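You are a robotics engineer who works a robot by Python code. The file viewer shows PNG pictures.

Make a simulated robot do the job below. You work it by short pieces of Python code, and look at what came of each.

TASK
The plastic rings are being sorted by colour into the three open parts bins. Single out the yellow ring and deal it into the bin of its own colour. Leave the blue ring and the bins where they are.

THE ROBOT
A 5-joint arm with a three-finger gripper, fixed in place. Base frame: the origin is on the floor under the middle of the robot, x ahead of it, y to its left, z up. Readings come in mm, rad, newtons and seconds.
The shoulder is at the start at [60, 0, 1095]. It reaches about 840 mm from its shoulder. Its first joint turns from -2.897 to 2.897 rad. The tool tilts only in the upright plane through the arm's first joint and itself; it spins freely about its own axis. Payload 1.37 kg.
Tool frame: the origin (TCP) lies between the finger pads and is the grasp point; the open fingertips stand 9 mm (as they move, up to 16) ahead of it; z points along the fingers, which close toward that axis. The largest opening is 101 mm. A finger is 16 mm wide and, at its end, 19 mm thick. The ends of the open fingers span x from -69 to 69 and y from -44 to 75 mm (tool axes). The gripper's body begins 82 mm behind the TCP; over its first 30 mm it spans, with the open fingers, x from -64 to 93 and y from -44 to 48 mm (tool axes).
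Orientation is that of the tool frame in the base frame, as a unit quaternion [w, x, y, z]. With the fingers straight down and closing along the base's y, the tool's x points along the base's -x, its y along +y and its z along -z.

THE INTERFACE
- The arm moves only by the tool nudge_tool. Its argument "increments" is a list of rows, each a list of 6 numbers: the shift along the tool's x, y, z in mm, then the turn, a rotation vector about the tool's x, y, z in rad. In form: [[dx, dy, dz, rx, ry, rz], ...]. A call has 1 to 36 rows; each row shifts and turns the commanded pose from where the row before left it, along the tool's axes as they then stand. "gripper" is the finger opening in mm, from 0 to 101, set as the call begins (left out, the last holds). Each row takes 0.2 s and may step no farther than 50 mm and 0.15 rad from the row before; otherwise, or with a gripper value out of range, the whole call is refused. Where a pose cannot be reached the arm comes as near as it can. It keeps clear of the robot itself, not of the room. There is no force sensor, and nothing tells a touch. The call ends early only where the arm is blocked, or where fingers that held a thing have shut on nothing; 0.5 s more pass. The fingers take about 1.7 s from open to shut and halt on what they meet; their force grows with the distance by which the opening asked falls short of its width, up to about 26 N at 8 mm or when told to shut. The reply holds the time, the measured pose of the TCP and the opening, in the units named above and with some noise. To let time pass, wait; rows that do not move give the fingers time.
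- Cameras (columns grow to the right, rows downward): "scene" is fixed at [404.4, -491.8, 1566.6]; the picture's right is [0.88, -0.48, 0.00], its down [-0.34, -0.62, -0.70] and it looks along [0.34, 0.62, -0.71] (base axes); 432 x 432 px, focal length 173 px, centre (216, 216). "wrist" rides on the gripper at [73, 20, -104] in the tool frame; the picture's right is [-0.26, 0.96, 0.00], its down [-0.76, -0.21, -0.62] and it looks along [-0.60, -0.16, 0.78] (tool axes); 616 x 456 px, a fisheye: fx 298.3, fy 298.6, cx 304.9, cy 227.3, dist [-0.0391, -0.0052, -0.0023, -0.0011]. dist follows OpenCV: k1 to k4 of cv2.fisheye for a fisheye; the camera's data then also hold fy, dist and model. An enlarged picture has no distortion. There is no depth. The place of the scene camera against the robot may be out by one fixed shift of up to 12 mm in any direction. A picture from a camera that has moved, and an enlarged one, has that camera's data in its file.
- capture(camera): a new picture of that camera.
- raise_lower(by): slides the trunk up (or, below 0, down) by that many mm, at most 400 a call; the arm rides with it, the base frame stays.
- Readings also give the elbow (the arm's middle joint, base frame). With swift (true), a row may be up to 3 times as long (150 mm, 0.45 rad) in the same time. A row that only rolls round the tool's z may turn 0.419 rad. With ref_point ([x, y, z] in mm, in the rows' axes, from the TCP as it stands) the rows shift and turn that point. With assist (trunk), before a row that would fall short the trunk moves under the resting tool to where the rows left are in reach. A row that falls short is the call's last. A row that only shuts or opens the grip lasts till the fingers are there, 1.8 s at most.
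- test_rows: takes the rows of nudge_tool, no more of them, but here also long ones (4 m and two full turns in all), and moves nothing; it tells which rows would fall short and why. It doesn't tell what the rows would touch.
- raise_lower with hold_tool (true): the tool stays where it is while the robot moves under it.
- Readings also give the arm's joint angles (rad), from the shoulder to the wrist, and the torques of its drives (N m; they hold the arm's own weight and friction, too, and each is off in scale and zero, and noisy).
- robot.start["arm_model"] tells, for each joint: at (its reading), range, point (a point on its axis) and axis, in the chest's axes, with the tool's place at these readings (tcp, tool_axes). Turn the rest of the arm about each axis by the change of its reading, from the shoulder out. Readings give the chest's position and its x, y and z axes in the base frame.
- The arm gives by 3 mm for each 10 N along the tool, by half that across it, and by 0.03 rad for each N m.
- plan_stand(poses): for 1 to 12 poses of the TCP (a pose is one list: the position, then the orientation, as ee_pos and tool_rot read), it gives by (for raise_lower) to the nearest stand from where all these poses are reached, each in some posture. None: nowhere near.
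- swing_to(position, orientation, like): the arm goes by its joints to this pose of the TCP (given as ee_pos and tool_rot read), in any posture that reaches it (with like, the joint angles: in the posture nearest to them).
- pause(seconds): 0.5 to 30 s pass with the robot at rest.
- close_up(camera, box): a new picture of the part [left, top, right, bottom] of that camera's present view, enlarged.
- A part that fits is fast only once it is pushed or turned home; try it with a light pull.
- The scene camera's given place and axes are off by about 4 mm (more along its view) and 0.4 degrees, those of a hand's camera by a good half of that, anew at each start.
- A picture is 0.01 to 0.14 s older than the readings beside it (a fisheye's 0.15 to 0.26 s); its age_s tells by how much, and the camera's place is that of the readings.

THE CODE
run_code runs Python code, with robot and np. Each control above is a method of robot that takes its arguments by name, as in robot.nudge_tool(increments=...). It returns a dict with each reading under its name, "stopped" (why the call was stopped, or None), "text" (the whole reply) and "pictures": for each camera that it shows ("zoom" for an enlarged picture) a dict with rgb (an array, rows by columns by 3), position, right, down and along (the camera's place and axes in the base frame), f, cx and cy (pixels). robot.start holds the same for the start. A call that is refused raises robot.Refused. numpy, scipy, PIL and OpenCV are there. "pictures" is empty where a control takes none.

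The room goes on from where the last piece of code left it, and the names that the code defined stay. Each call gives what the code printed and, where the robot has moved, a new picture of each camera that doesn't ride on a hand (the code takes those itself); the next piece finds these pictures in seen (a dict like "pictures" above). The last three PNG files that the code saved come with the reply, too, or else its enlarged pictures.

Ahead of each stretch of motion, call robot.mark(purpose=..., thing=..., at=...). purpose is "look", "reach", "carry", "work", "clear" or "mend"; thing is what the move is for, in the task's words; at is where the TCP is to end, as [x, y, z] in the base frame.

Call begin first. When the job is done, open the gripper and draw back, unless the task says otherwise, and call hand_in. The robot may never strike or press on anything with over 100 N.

Request:
begin()

```text
The code runs in /workdir/runs/start0.
clock: 0.0
ee_pos: [334.1, -183.1, 1182.2]
tool_rot: [0.0, 0.0, 1.0, 0.0]
opening: 98.7
joint angles: [0.586, 0.091, 0.0, 1.655, 0.0, 1.396, -0.586]
joint torques: [-0.27, -6.77, 0.93, -5.58, 0.1, -0.06, 0.05]
elbow: [115.6, -37.9, 1426.9]
trunk travel left (down, up): [-494.0, 96.0]
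chest position: [-0.9, 0.3, 1094.6]
chest axes: [[1.0, -0.0002, 0.0005], [0.0002, 1.0, -0.0003], [-0.0005, 0.0003, 1.0]]
at 0 s; pictures: scene
```

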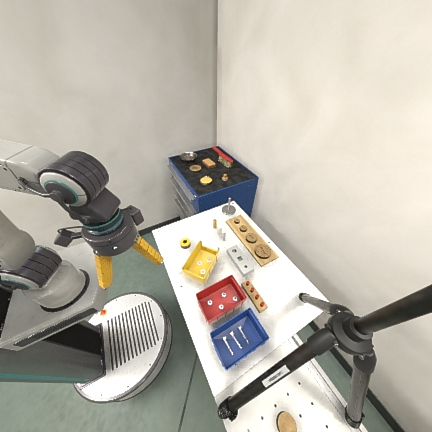

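```python
print(robot.start.keys())
print(robot.start['arm_model'])
print({k:v for k,v in robot.start['pictures']['scene'].items() if k!='rgb'})
from PIL import Image
r=robot.close_up(camera='scene',box=[150,190,330,370])
z=r['pictures']['zoom']; print({k:v for k,v in z.items() if k!='rgb'}, z['rgb'].shape)
Image.fromarray(z['rgb']).resize((1000,1000),Image.LANCZOS).save('a.png')
r=robot.close_up(camera='scene',box=[165,215,237,287])
z2=r['pictures']['zoom']
Image.fromarray(z2['rgb']).resize((1000,1000),Image.LANCZOS).save('b.png')
r=robot.capture(camera='wrist')
w0=r['pictures']['wrist']; print({k:v for k,v in w0.items() if k!='rgb'})
Image.fromarray(w0['rgb']).save('c.png')
```

```text
dict_keys(['stopped', 'text', 'clock', 'ee_pos', 'tool_rot', 'opening', 'joint angles', 'joint torques', 'elbow', 'trunk travel left (down, up)', 'chest position', 'chest axes', 'pictures', 'arm_model'])
{'at': [0.58713, 0.09128, 0.0, 1.6544, 0.0, 1.39609, -0.58678], 'range': [[-2.86234, 2.86234], [-1.46608, 2.05949], [0.0, 0.0], [0.03491, 2.56563], [0.0, 0.0], [-2.00713, 2.00713], [-3.00197, 3.00197]], 'point': [[60.5, -0.3, -156.3], [60.6, -0.3, 0.0], [68.3, -5.5, 101.0], [115.4, -36.8, 333.2], [189.6, -86.1, 352.9], [336.3, -183.8, 321.7], [336.2, -183.7, 251.7]], 'axis': [[-0.0005, 0.0003, -1.0], [0.5539, 0.8326, 0.0], [0.0, 0.0, 0.0], [0.5539, 0.8326, 0.0], [0.0, 0.0, 0.0], [0.5539, 0.8326, 0.0], [-0.0006, 0.0004, -1.0]], 'slides': [False, False, False, False, False, False, False], 'tcp': [336.1, -183.7, 86.8], 'tool_axes': [[-1.0, 0.0002, 0.0006], [0.0002, 1.0, 0.0004], [-0.0006, 0.0004, -1.0]]}
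{'position': array([ 404.4, -491.8, 1566.6]), 'right': array([ 0.8776, -0.4794,  0.    ]), 'down': array([-0.3406, -0.6234, -0.7038]), 'along': array([ 0.3374,  0.6177, -0.7104]), 'f': 173.4, 'cx': 216.0, 'cy': 216.0, 'age_s': 0.035}
{'position': array([ 404.4, -491.8, 1566.6]), 'right': array([ 0.8776, -0.4794,  0.    ]), 'down': array([-0.3406, -0.6234, -0.7038]), 'along': array([ 0.3374,  0.6177, -0.7104]), 'f': 416.2, 'cx': 158.4, 'cy': 62.4, 'age_s': 0.035} (432, 432, 3)
{'position': array([ 262.5, -162.9, 1286.2]), 'right': array([ 2.648e-01,  9.643e-01, -1.000e-04]), 'down': array([ 0.7559, -0.2075,  0.621 ]), 'along': array([ 0.5987, -0.1646, -0.7839]), 'f': 298.3, 'cx': 304.9, 'cy': 227.3, 'fy': 298.6, 'dist': array([-0.0391, -0.0052, -0.0023, -0.0011]), 'model': 'fisheye', 'age_s': 0.179}
at 0 s; pictures: a.png, b.png, c.png
```

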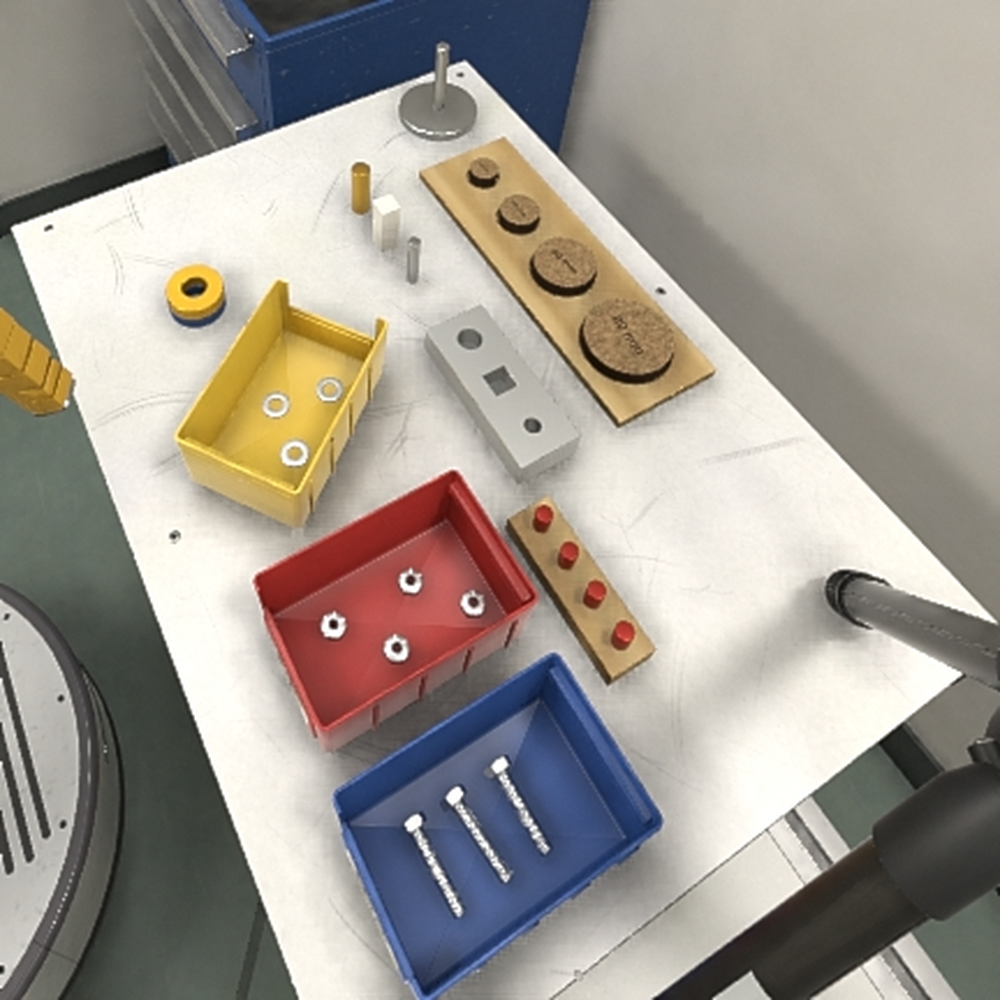

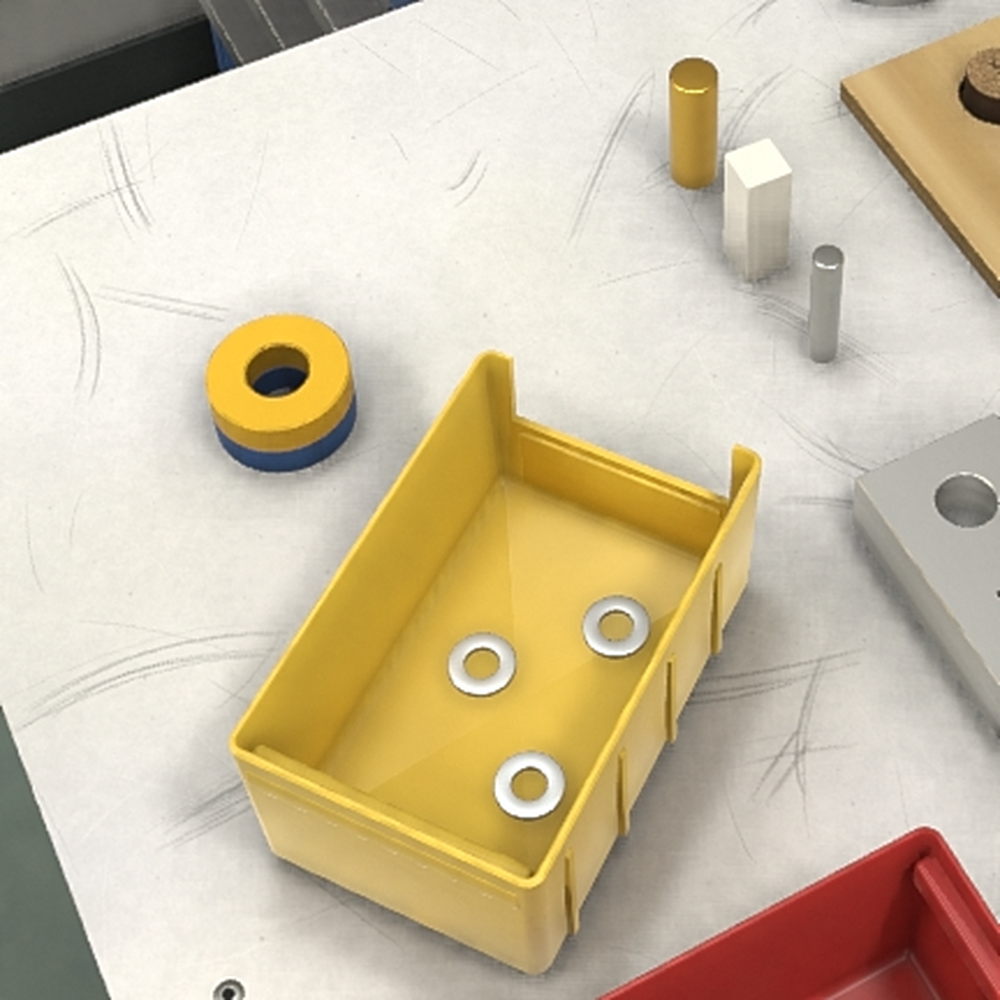

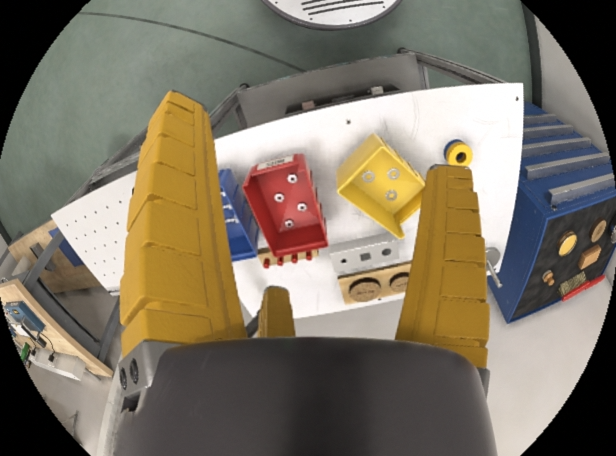

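```python
def cu(cam,box,name,s=1000):
    z=robot.close_up(camera=cam,box=box)['pictures']['zoom']
    print(name,{k:v for k,v in z.items() if k!='rgb'}, z['rgb'].shape)
    h,w=z['rgb'].shape[:2]
    Image.fromarray(z['rgb']).resize((w*2,h*2),Image.LANCZOS).save(name)
    return z
sr=cu('scene',[173,231,197,255],'a.png')
wr=cu('wrist',[428,124,488,184],'b.png')
wb=cu('wrist',[325,115,455,245],'c.png')
```

```text
a.png {'position': array([ 404.4, -491.8, 1566.6]), 'right': array([ 0.8776, -0.4794,  0.    ]), 'down': array([-0.3406, -0.6234, -0.7038]), 'along': array([ 0.3374,  0.6177, -0.7104]), 'f': 2774.4, 'cx': 712.0, 'cy': -216.0, 'age_s': 0.035} (432, 432, 3)
b.png {'position': array([ 262.5, -162.9, 1286.2]), 'right': array([ 2.648e-01,  9.643e-01, -1.000e-04]), 'down': array([ 0.7559, -0.2075,  0.621 ]), 'along': array([ 0.5987, -0.1646, -0.7839]), 'f': 1926.1, 'cx': -857.7, 'cy': 874.0, 'age_s': 0.179} (616, 616, 3)
c.png {'position': array([ 262.5, -162.9, 1286.2]), 'right': array([ 2.648e-01,  9.643e-01, -1.000e-04]), 'down': array([ 0.7559, -0.2075,  0.621 ]), 'along': array([ 0.5987, -0.1646, -0.7839]), 'f': 1167.3, 'cx': -79.0, 'cy': 529.1, 'age_s': 0.179} (616, 616, 3)
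at 0 s; pictures: a.png, b.png, c.png
```

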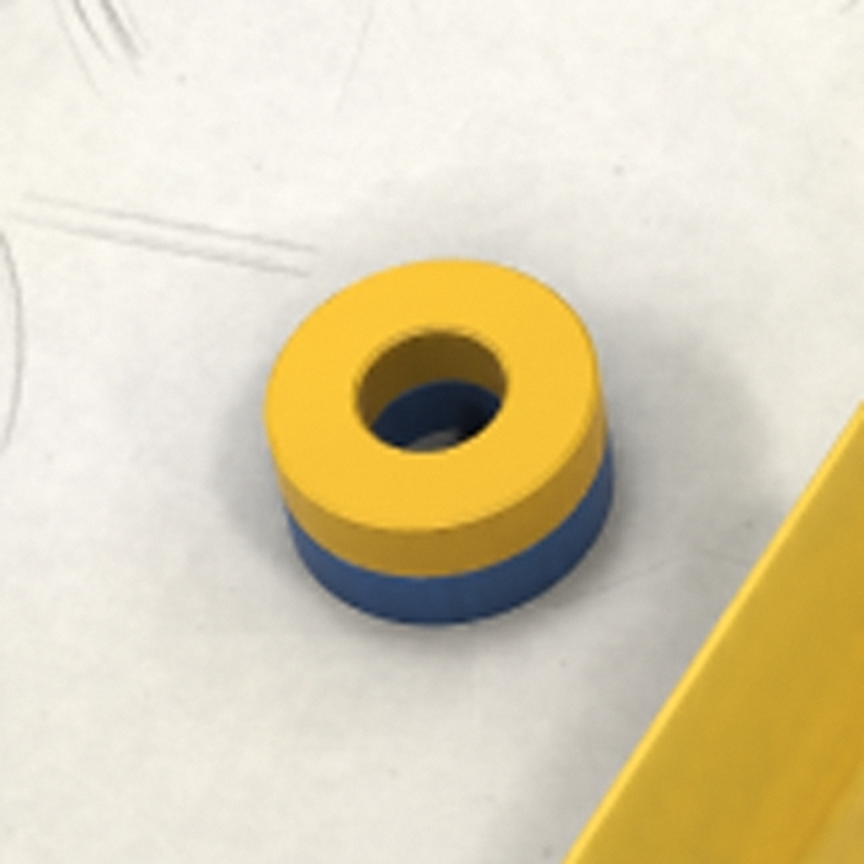

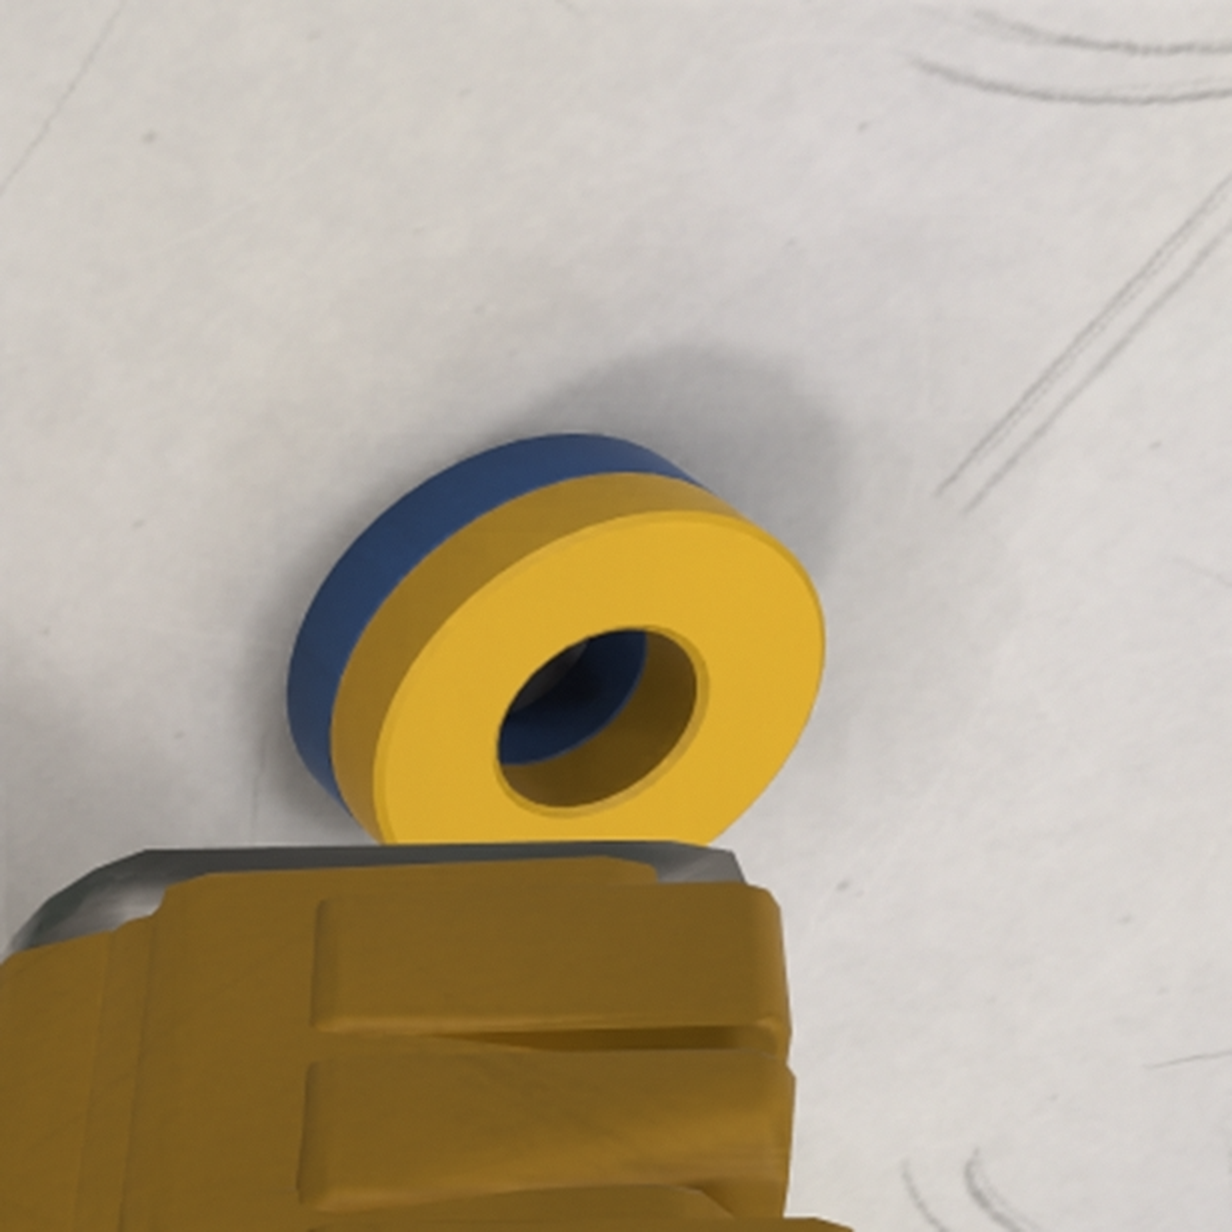

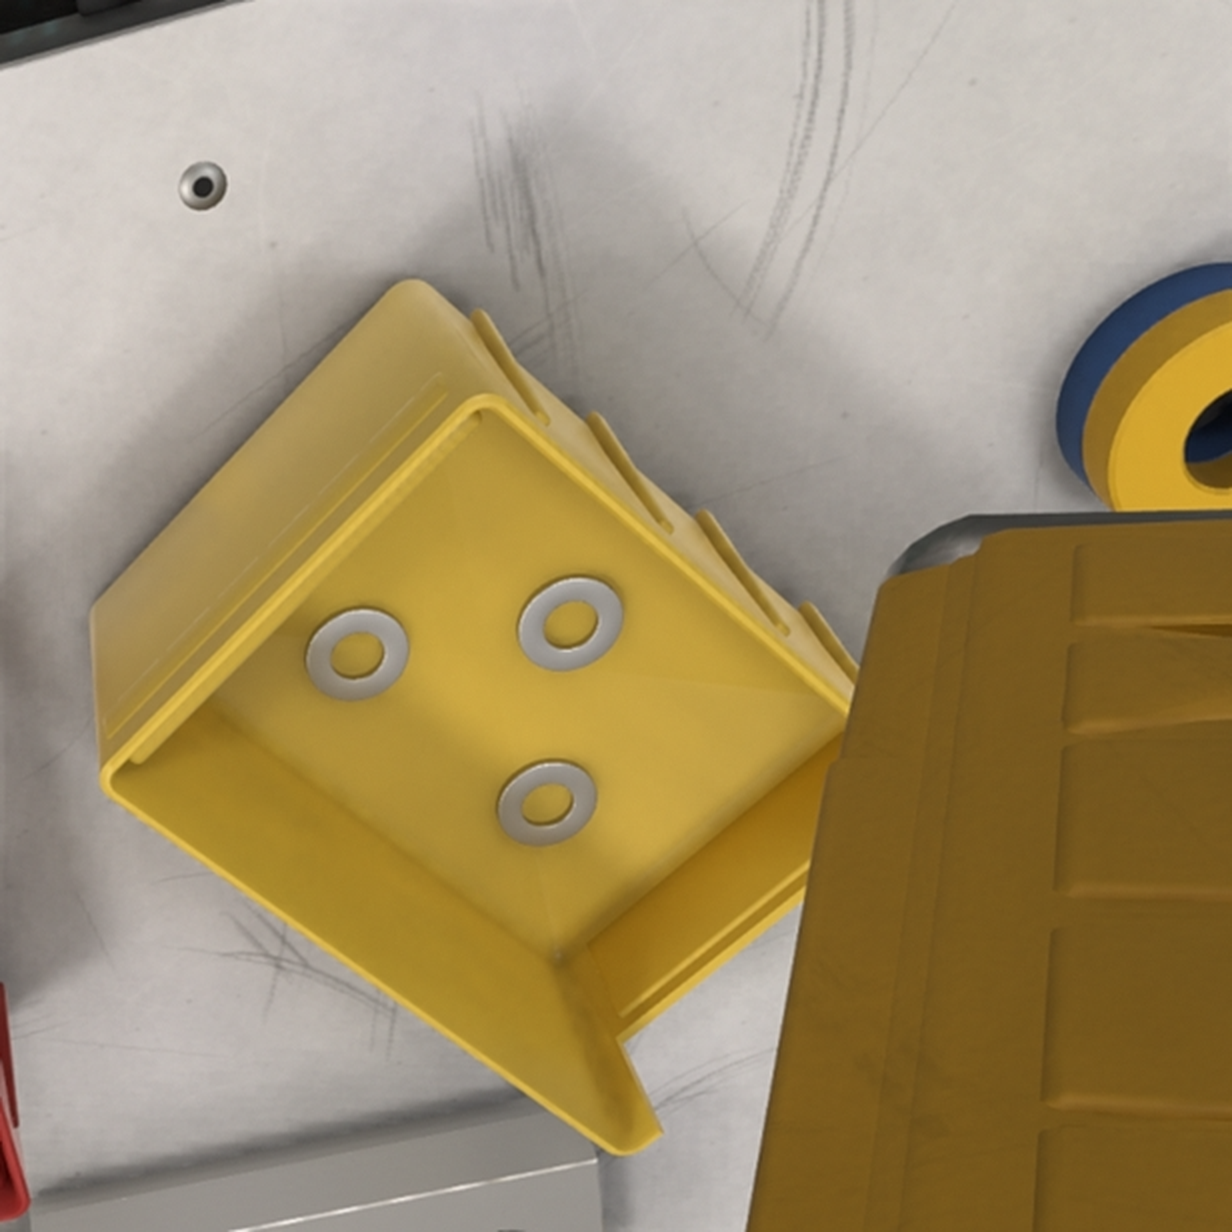

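```python
def ray(p,u,v,s=1):
    u=u/s; v=v/s
    d=p['along']+p['right']*(u-p['cx'])/p['f']+p['down']*(v-p['cy'])/p['f']
    return np.array(p['position'],float), d/np.linalg.norm(d)
def tri(*rs):
    A=np.zeros((3,3));b=np.zeros(3)
    for o,d in rs:
        M=np.eye(3)-np.outer(d,d);A+=M;b+=M@o
    X=np.linalg.solve(A,b)
    return X,[np.round(np.cross(X-o,d),1) for o,d in rs][0]
def onz(r,z):
    o,d=r; return o+d*(z-o[2])/d[2]
def proj(p,X,s=1):
    d=np.array(X)-p['position']
    return np.stack([(p['cx']+p['f']*(d@p['right'])/(d@p['along']))*s,(p['cy']+p['f']*(d@p['down'])/(d@p['along']))*s],-1)
np.set_printoptions(suppress=True,precision=2)
S=1000/432
print('ring',tri(ray(sr,432,391,2),ray(wr,602,721,2)))
for n,a,b in [('w1',(482,664),(570,623)),('w2',(616,626),(547,803)),('w3',(529,786),(357,654)),('screw',(229,993),(203,186)),
 ('rimA',(236,745),(485,400)),('rimB',(535,884),(106,778)),('rimC',(756,455),(622,1150)),('tipC',(737,447),(660,1133)),('botA',(276,853),(410,281)),('botB',(540,973),(92,607))]:
    print(n,tri(ray(z2,*a,S),ray(wb,*b,2)))
```

```text
ring (array([521.51,  55.34, 840.87]), array([-2.4,  1.1,  0.4]))
w1 (array([543.52, -73.97, 812.6 ]), array([-3.2,  2.3,  0.7]))
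w2 (array([591.34, -82.61, 811.43]), array([-3.1,  2.2,  0.4]))
w3 (array([ 539.22, -121.35,  810.49]), array([-3.6,  2.9,  0.8]))
screw (array([ 426.91, -136.9 ,  805.81]), array([-3.6,  3.6,  1.6]))
rimA (array([453.61, -98.46, 878.31]), array([-3.6,  2.7,  1.3]))
rimB (array([ 516.67, -180.83,  873.33]), array([-3.7,  3.3,  0.9]))
rimC (array([645.67, -84.31, 878.02]), array([-1.8,  1.1,  0. ]))
tipC (array([642.73, -76.36, 876.8 ]), array([-2.9,  1.8,  0.1]))
botA (array([457.21, -99.52, 805.72]), array([-4.3,  3.6,  1.6]))
botB (array([ 516.23, -177.14,  801.71]), array([-3.3,  3.1,  0.8]))
at 0 s; pictures: none, as the robot has not moved
```

```python
sg=cu('scene',[75,200,175,300],'a.png')
wg=cu('wrist',[100,60,520,400],'b.png')
sb=cu('scene',[178,236,226,284],'c.png')
```

```text
a.png {'position': array([ 404.4, -491.8, 1566.6]), 'right': array([ 0.88, -0.48,  0.  ]), 'down': array([-0.34, -0.62, -0.7 ]), 'along': array([ 0.34,  0.62, -0.71]), 'f': 749.1, 'cx': 609.1, 'cy': 69.1, 'age_s': 0.035} (432, 432, 3)
b.png {'position': array([ 262.5, -162.9, 1286.2]), 'right': array([ 0.26,  0.96, -0.  ]), 'down': array([ 0.76, -0.21,  0.62]), 'along': array([ 0.6 , -0.16, -0.78]), 'f': 284.0, 'cx': 294.7, 'cy': 301.8, 'age_s': 0.179} (616, 616, 3)
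c.png {'position': array([ 404.4, -491.8, 1566.6]), 'right': array([ 0.88, -0.48,  0.  ]), 'down': array([-0.34, -0.62, -0.7 ]), 'along': array([ 0.34,  0.62, -0.71]), 'f': 1560.6, 'cx': 342.0, 'cy': -180.0, 'age_s': 0.035} (432, 432, 3)
at 0 s; pictures: a.png, b.png, c.png
```

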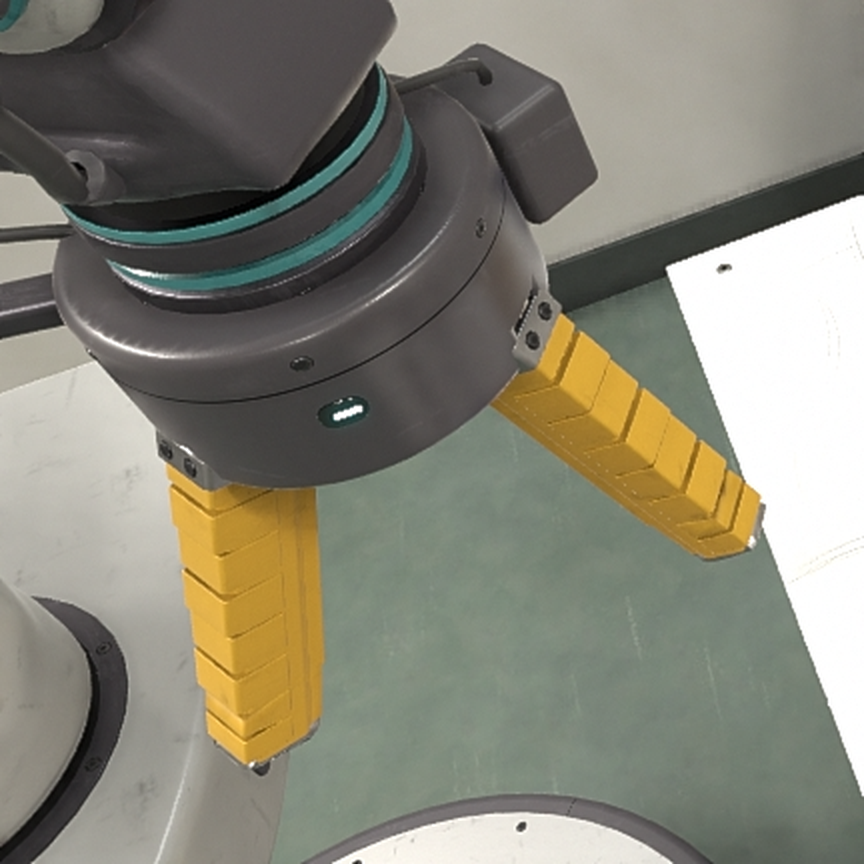

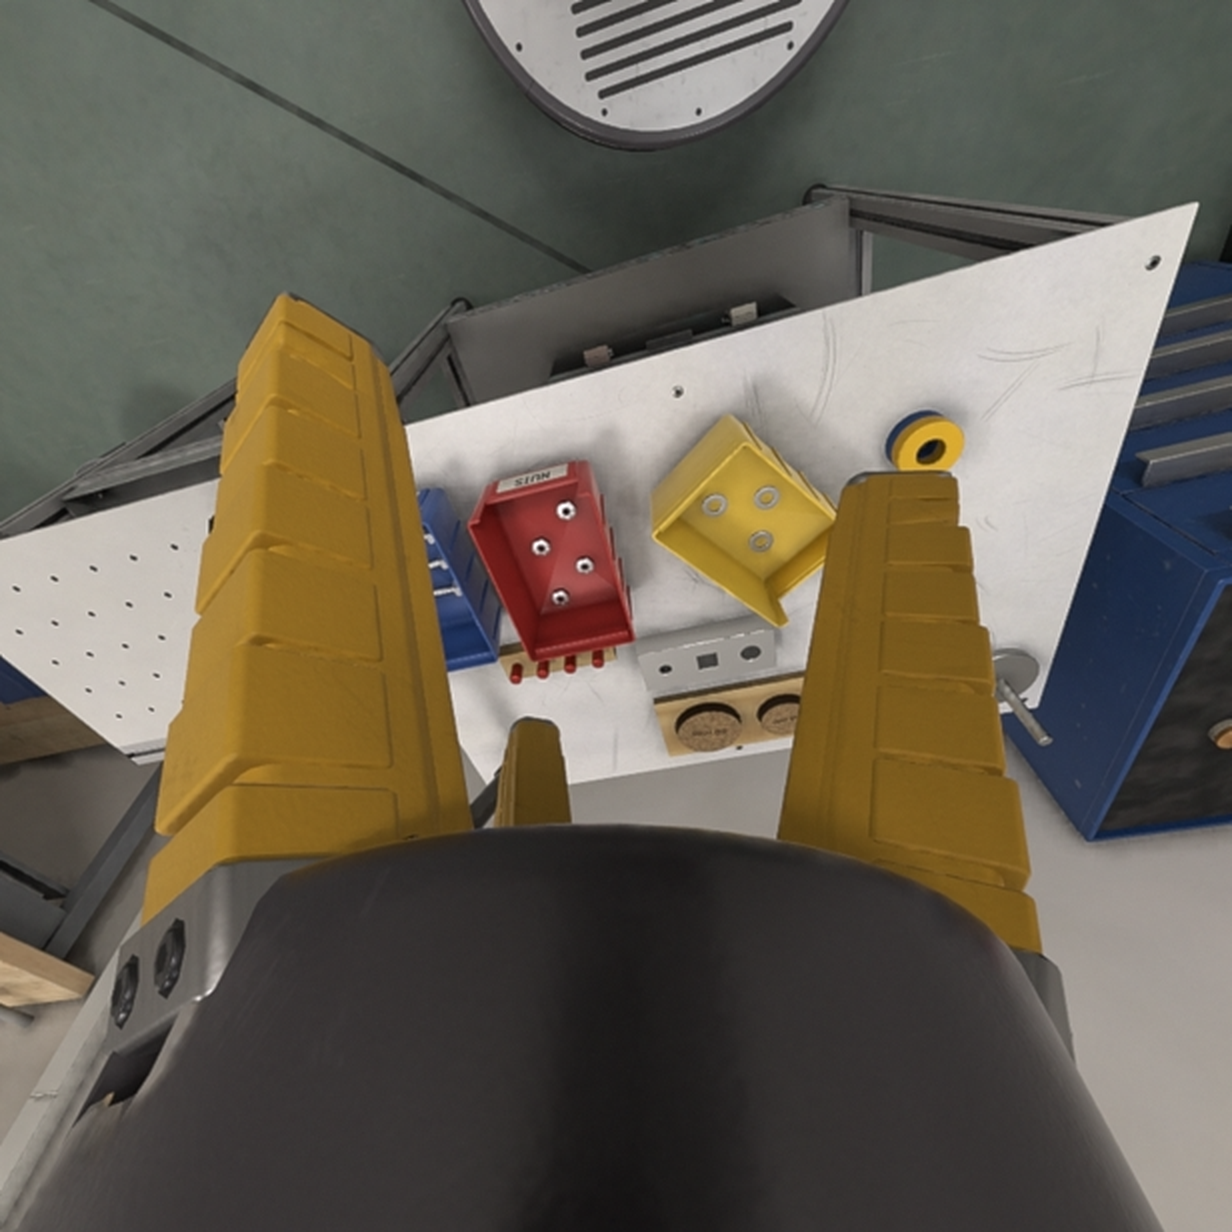

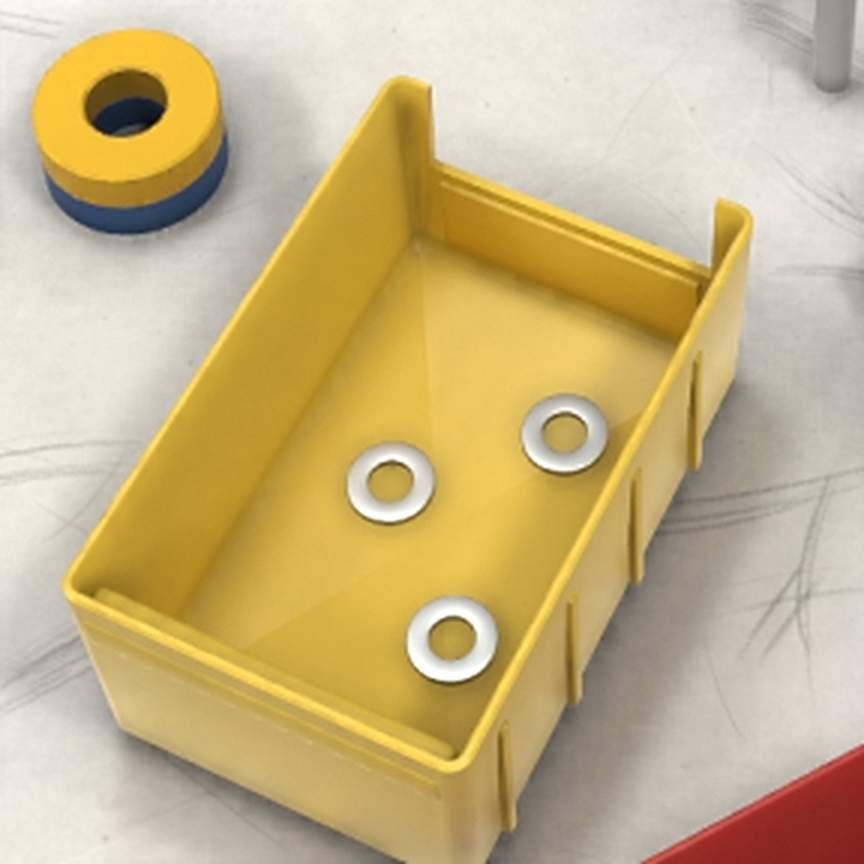

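```python
from scipy.spatial.transform import Rotation as Rot
def q2R(q): return Rot.from_quat([q[1],q[2],q[3],q[0]]).as_matrix()
R0=np.diag([-1.,1,-1])
def Rspin(deg): return Rot.from_euler('z',deg,degrees=True).as_matrix()@R0
def rows_from(P,Rs):
    out=[]
    for i in range(1,len(P)):
        d=Rs[i-1].T@(P[i]-P[i-1]); w=Rot.from_matrix(Rs[i-1].T@Rs[i]).as_rotvec()
        out.append([float(x) for x in (*d,*w)])
    return out
def bez(C,n):
    from scipy.special import comb
    C=np.array(C,float);k=len(C)-1
    t=np.linspace(0,1,400)
    B=sum(comb(k,i)*((1-t)**(k-i)*t**i)[:,None]*C[i] for i in range(k+1))
    s=np.r_[0,np.cumsum(np.linalg.norm(np.diff(B,axis=0),axis=1))]
    e=(1-np.cos(np.linspace(0,np.pi,n+1)))/2
    return np.stack([np.interp(e*s[-1],s,B[:,j]) for j in range(3)],1),e
r=robot.capture(camera='wrist'); print(r['text'])
rs=[robot.capture(camera='wrist') for _ in range(6)]
for r in rs: print(r.get('ee_pos'),r['pictures']['wrist']['position'],r.get('opening'))
p0=np.array([335.3,-183.3,1182.])
P,e=bez([p0,[470,-10,1110],[520,56,1010],[520,56,915]],14)
rows=rows_from(P,[Rspin(-23*x) for x in e])
print(np.array(rows))
print(robot.test_rows(increments=rows+[[0,0,85,0,0,0]])['text'])
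```

```text
taken
None [ 262.5 -162.9 1286.2] None
None [ 262.5 -162.9 1286.2] None
None [ 262.5 -162.9 1286.2] None
None [ 262.5 -162.9 1286.2] None
None [ 262.5 -162.9 1286.2] None
None [ 262.5 -162.9 1286.2] None
[[ -3.14   4.03   1.69   0.     0.     0.01]
 [ -9.16  11.91   5.13   0.     0.     0.01]
 [-14.36  19.27   8.73   0.     0.     0.02]
 [-18.24  25.77  12.59   0.     0.     0.03]
 [-20.44  30.95  16.75   0.     0.     0.04]
 [-20.78  34.3   21.18   0.     0.     0.04]
 [-19.33  35.26  25.74   0.     0.     0.04]
 [-16.32  33.31  30.04   0.     0.     0.04]
 [-12.25  28.22  33.28   0.     0.     0.04]
 [ -7.85  20.52  34.19   0.     0.     0.04]
 [ -4.05  11.97  31.5    0.     0.     0.03]
 [ -1.53   5.07  24.99   0.     0.     0.02]
 [ -0.34   1.25  15.82   0.     0.     0.01]
 [ -0.02   0.09   5.38   0.     0.     0.01]]
every row is in reach
at 0 s; pictures: scene
```

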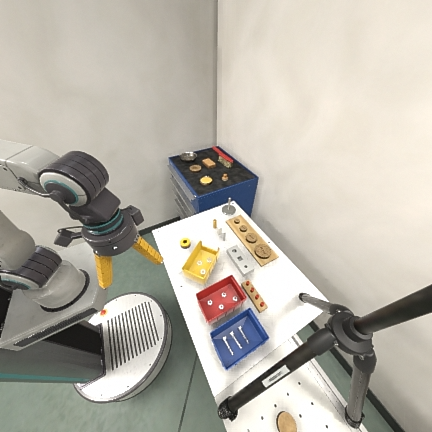

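```python
robot.mark(purpose='reach',thing='yellow ring',at=[520,56,915])
r=robot.nudge_tool(increments=rows,gripper=72); print(r['text'])
r1=r
w1=robot.capture(camera='wrist')['pictures']['wrist']; print({k:v for k,v in w1.items() if k!='rgb'})
Image.fromarray(w1['rgb']).resize((1232,912),Image.LANCZOS).save('a.png')
s1=cu('scene',[150,195,230,275],'b.png')
```

```text
clock: 3.5
ee_pos: [520.5, 56.7, 916.6]
tool_rot: [0.0, 0.199, 0.98, -0.001]
opening: 70.7
joint angles: [-0.12, 0.756, 0.0, 1.623, 0.0, 0.766, 0.522]
joint torques: [-0.14, -13.8, 0.93, -4.7, 0.1, -0.05, 0.05]
elbow: [315.4, 31.0, 1316.6]
joints allow a turn about the tool's z of: [2.443, -3.491]
trunk travel left (down, up): [-494.0, 96.0]
chest position: [0.5, 0.1, 1094.7]
chest axes: [[1.0, 0.0, -0.0002], [0.0, 1.0, -0.0009], [0.0002, 0.0009, 1.0]]
{'position': array([ 461.5,  102.5, 1020.3]), 'right': array([ 0.62,  0.79, -0.  ]), 'down': array([ 0.62, -0.48,  0.62]), 'along': array([ 0.48, -0.39, -0.78]), 'f': 298.3, 'cx': 304.9, 'cy': 227.3, 'fy': 298.6, 'dist': array([-0.04, -0.01, -0.  , -0.  ]), 'model': 'fisheye', 'age_s': 0.196}
b.png {'position': array([ 404.4, -491.8, 1566.6]), 'right': array([ 0.88, -0.48,  0.  ]), 'down': array([-0.34, -0.62, -0.7 ]), 'along': array([ 0.34,  0.62, -0.71]), 'f': 936.4, 'cx': 356.4, 'cy': 113.4, 'age_s': 0.052} (432, 432, 3)
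at 4 s; pictures: scene, a.png, b.png
```

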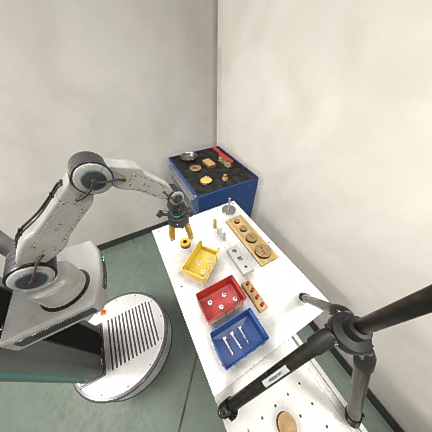

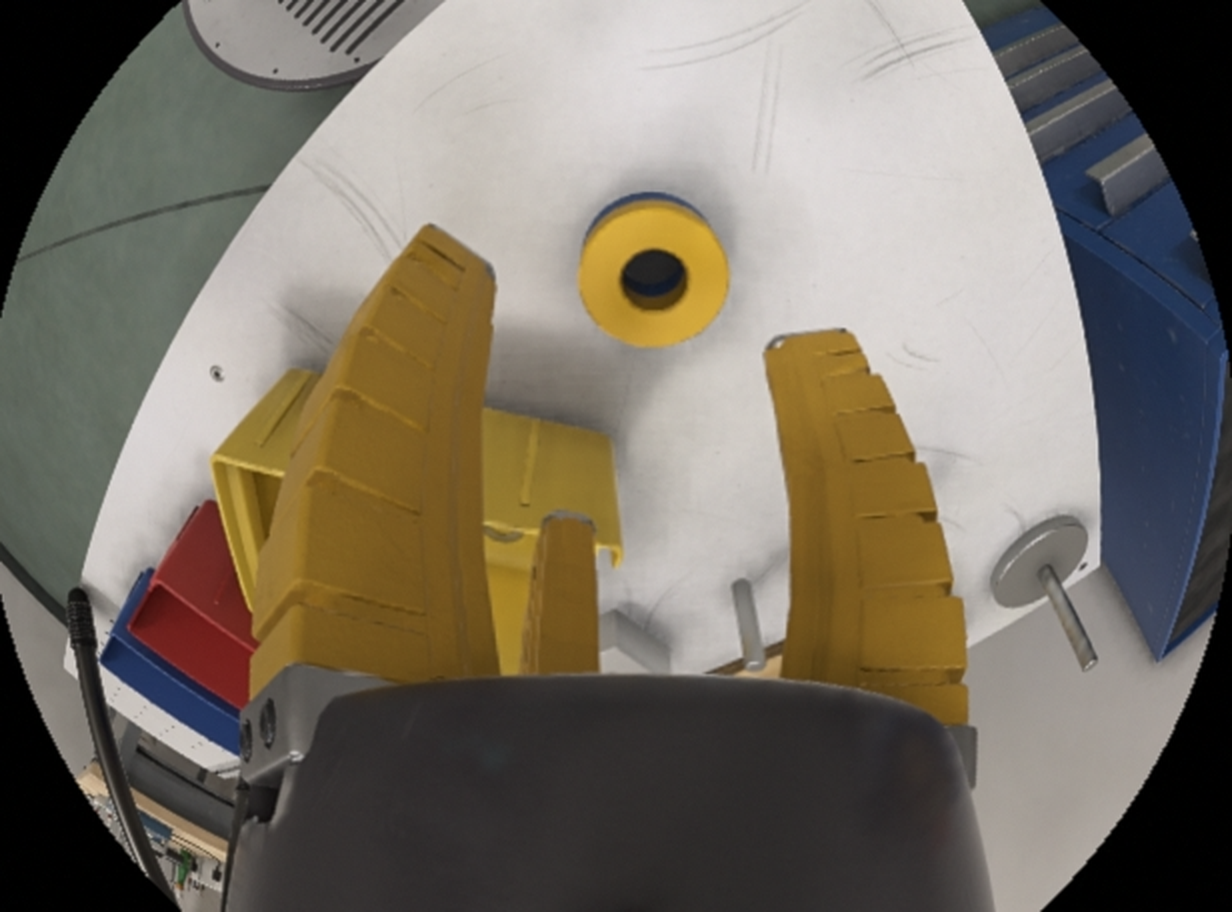

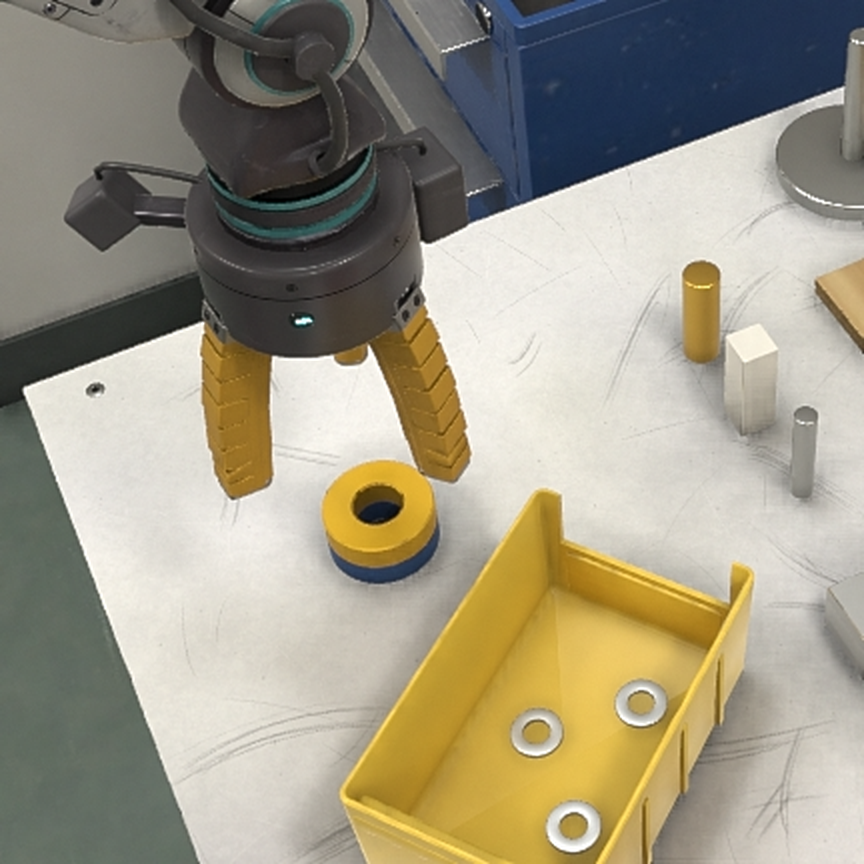

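```python
w1r=cu('wrist',[277,85,377,185],'a.png')
w1a=cu('wrist',[90,160,190,260],'b.png')
w1b=cu('wrist',[225,100,445,320],'c.png')
```

```text
a.png {'position': array([ 461.5,  102.5, 1020.3]), 'right': array([ 0.62,  0.79, -0.  ]), 'down': array([ 0.62, -0.48,  0.62]), 'along': array([ 0.48, -0.39, -0.78]), 'f': 1569.3, 'cx': 175.4, 'cy': 840.4, 'age_s': 0.196} (616, 616, 3)
b.png {'position': array([ 461.5,  102.5, 1020.3]), 'right': array([ 0.62,  0.79, -0.  ]), 'down': array([ 0.62, -0.48,  0.62]), 'along': array([ 0.48, -0.39, -0.78]), 'f': 1171.4, 'cx': 1094.8, 'cy': 397.7, 'age_s': 0.196} (616, 616, 3)
c.png {'position': array([ 461.5,  102.5, 1020.3]), 'right': array([ 0.62,  0.79, -0.  ]), 'down': array([ 0.62, -0.48,  0.62]), 'along': array([ 0.48, -0.39, -0.78]), 'f': 716.2, 'cx': 214.5, 'cy': 362.4, 'age_s': 0.196} (616, 616, 3)
at 4 s; pictures: a.png, b.png, c.png
```

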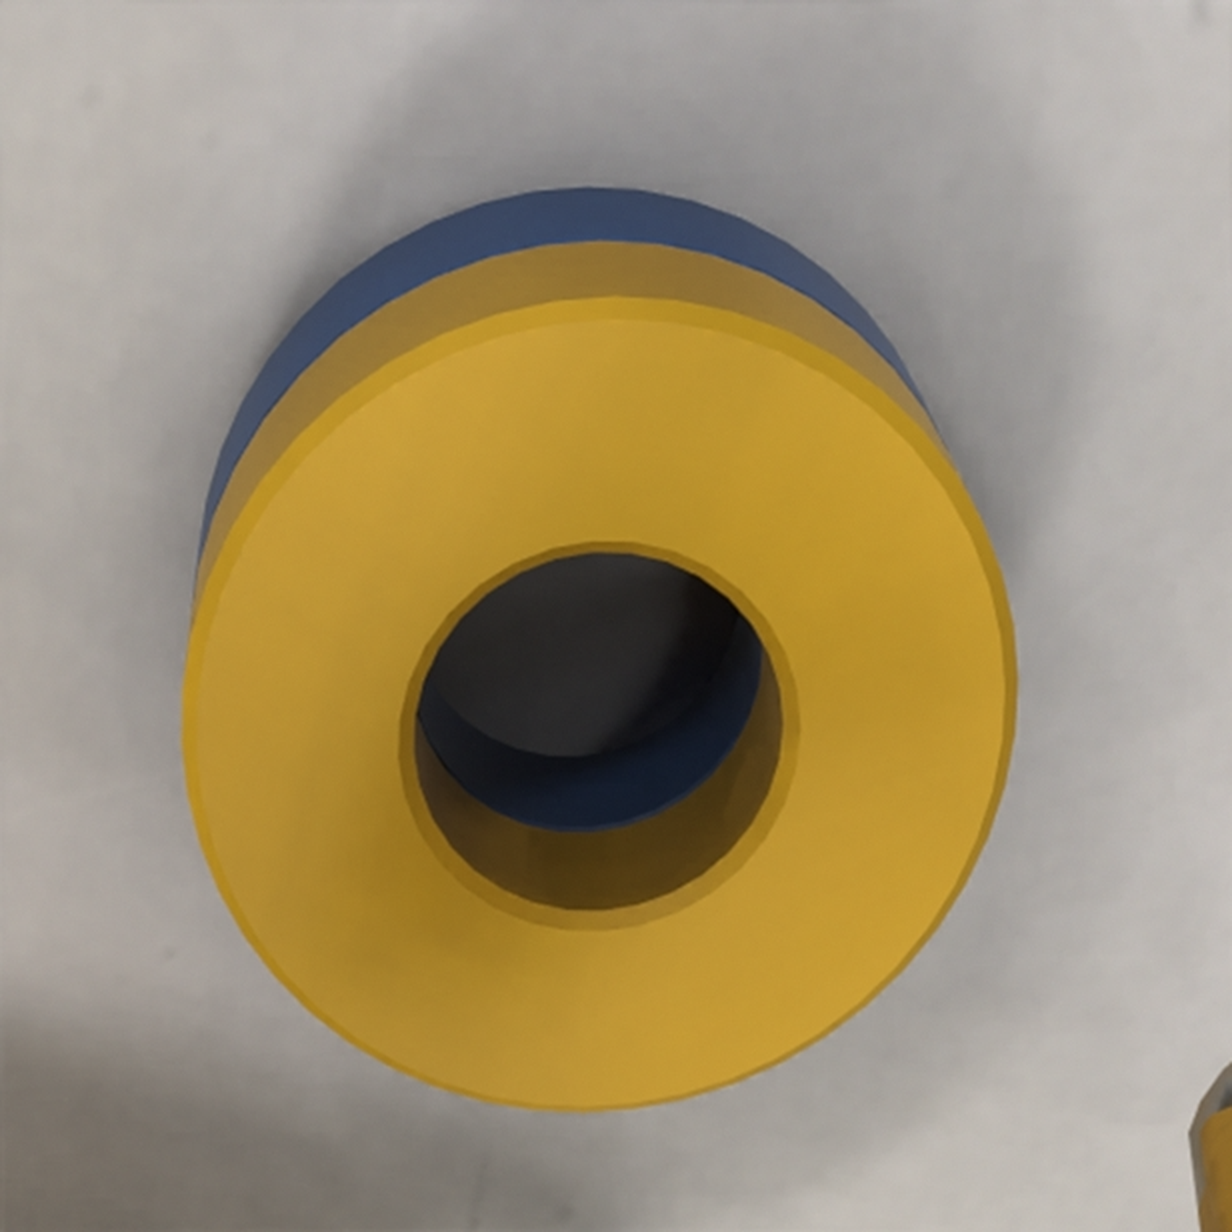

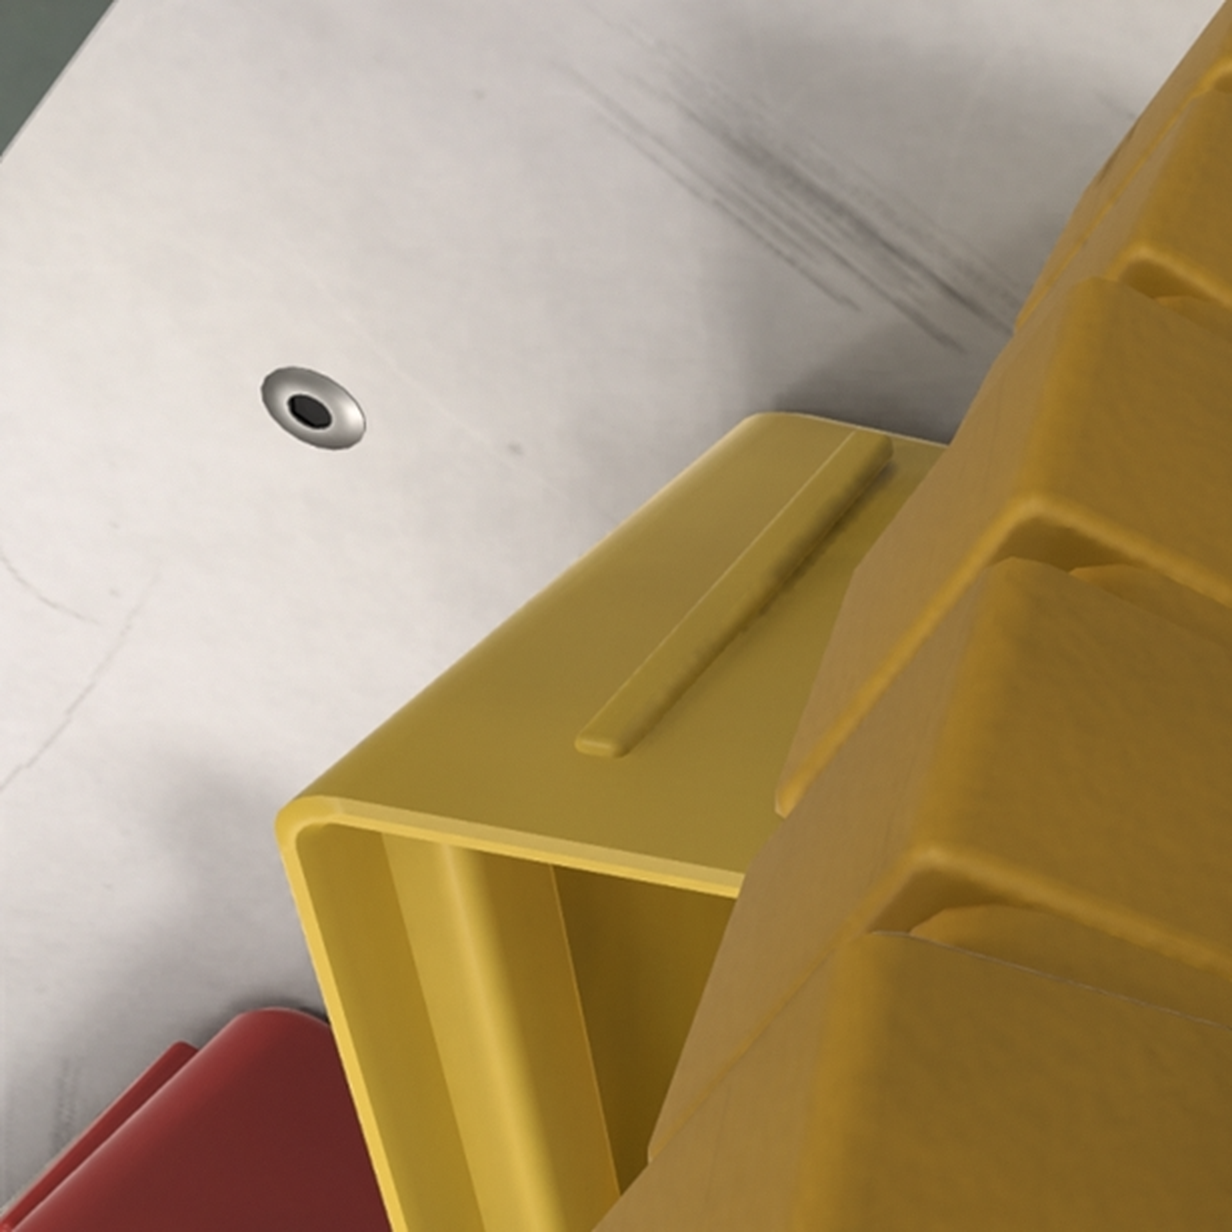

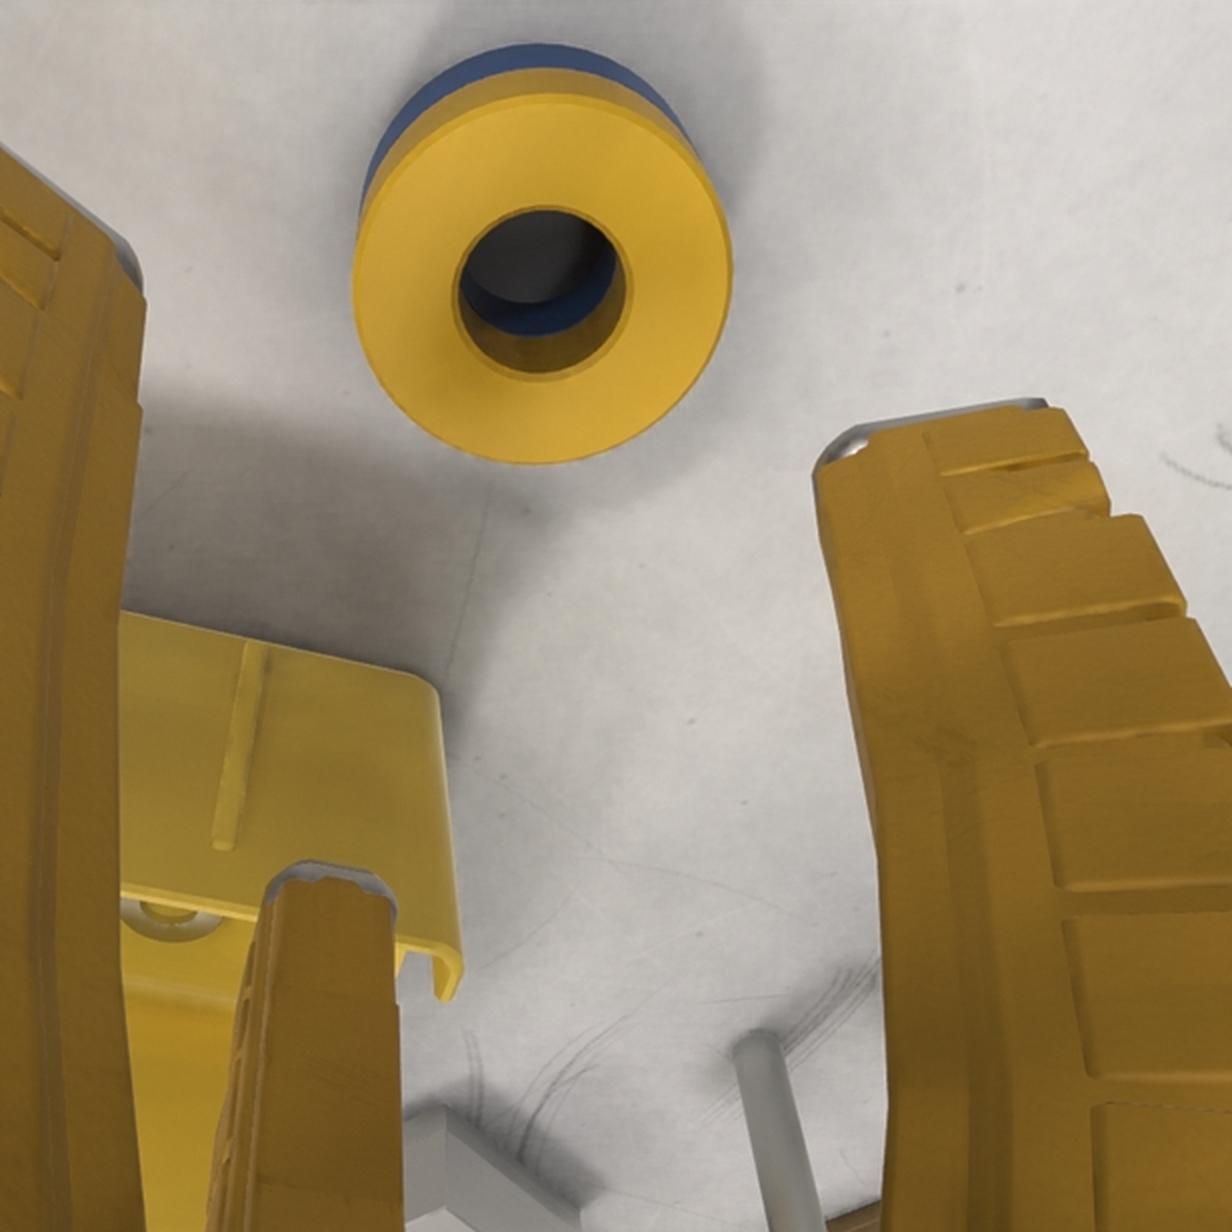

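```python
s1f=cu('scene',[164,216,198,250],'a.png')
w1c=cu('wrist',[480,245,570,345],'b.png')
s1c=cu('scene',[215,192,243,220],'c.png')
```

```text
a.png {'position': array([ 404.4, -491.8, 1566.6]), 'right': array([ 0.88, -0.48,  0.  ]), 'down': array([-0.34, -0.62, -0.7 ]), 'along': array([ 0.34,  0.62, -0.71]), 'f': 2203.2, 'cx': 660.7, 'cy': 0.0, 'age_s': 0.052} (432, 432, 3)
b.png {'position': array([ 461.5,  102.5, 1020.3]), 'right': array([ 0.62,  0.79, -0.  ]), 'down': array([ 0.62, -0.48,  0.62]), 'along': array([ 0.48, -0.39, -0.78]), 'f': 748.2, 'cx': -508.0, 'cy': 33.0, 'age_s': 0.196} (616, 616, 3)
c.png {'position': array([ 404.4, -491.8, 1566.6]), 'right': array([ 0.88, -0.48,  0.  ]), 'down': array([-0.34, -0.62, -0.7 ]), 'along': array([ 0.34,  0.62, -0.71]), 'f': 2675.4, 'cx': 15.4, 'cy': 370.3, 'age_s': 0.052} (432, 432, 3)
at 4 s; pictures: a.png, b.png, c.png
```

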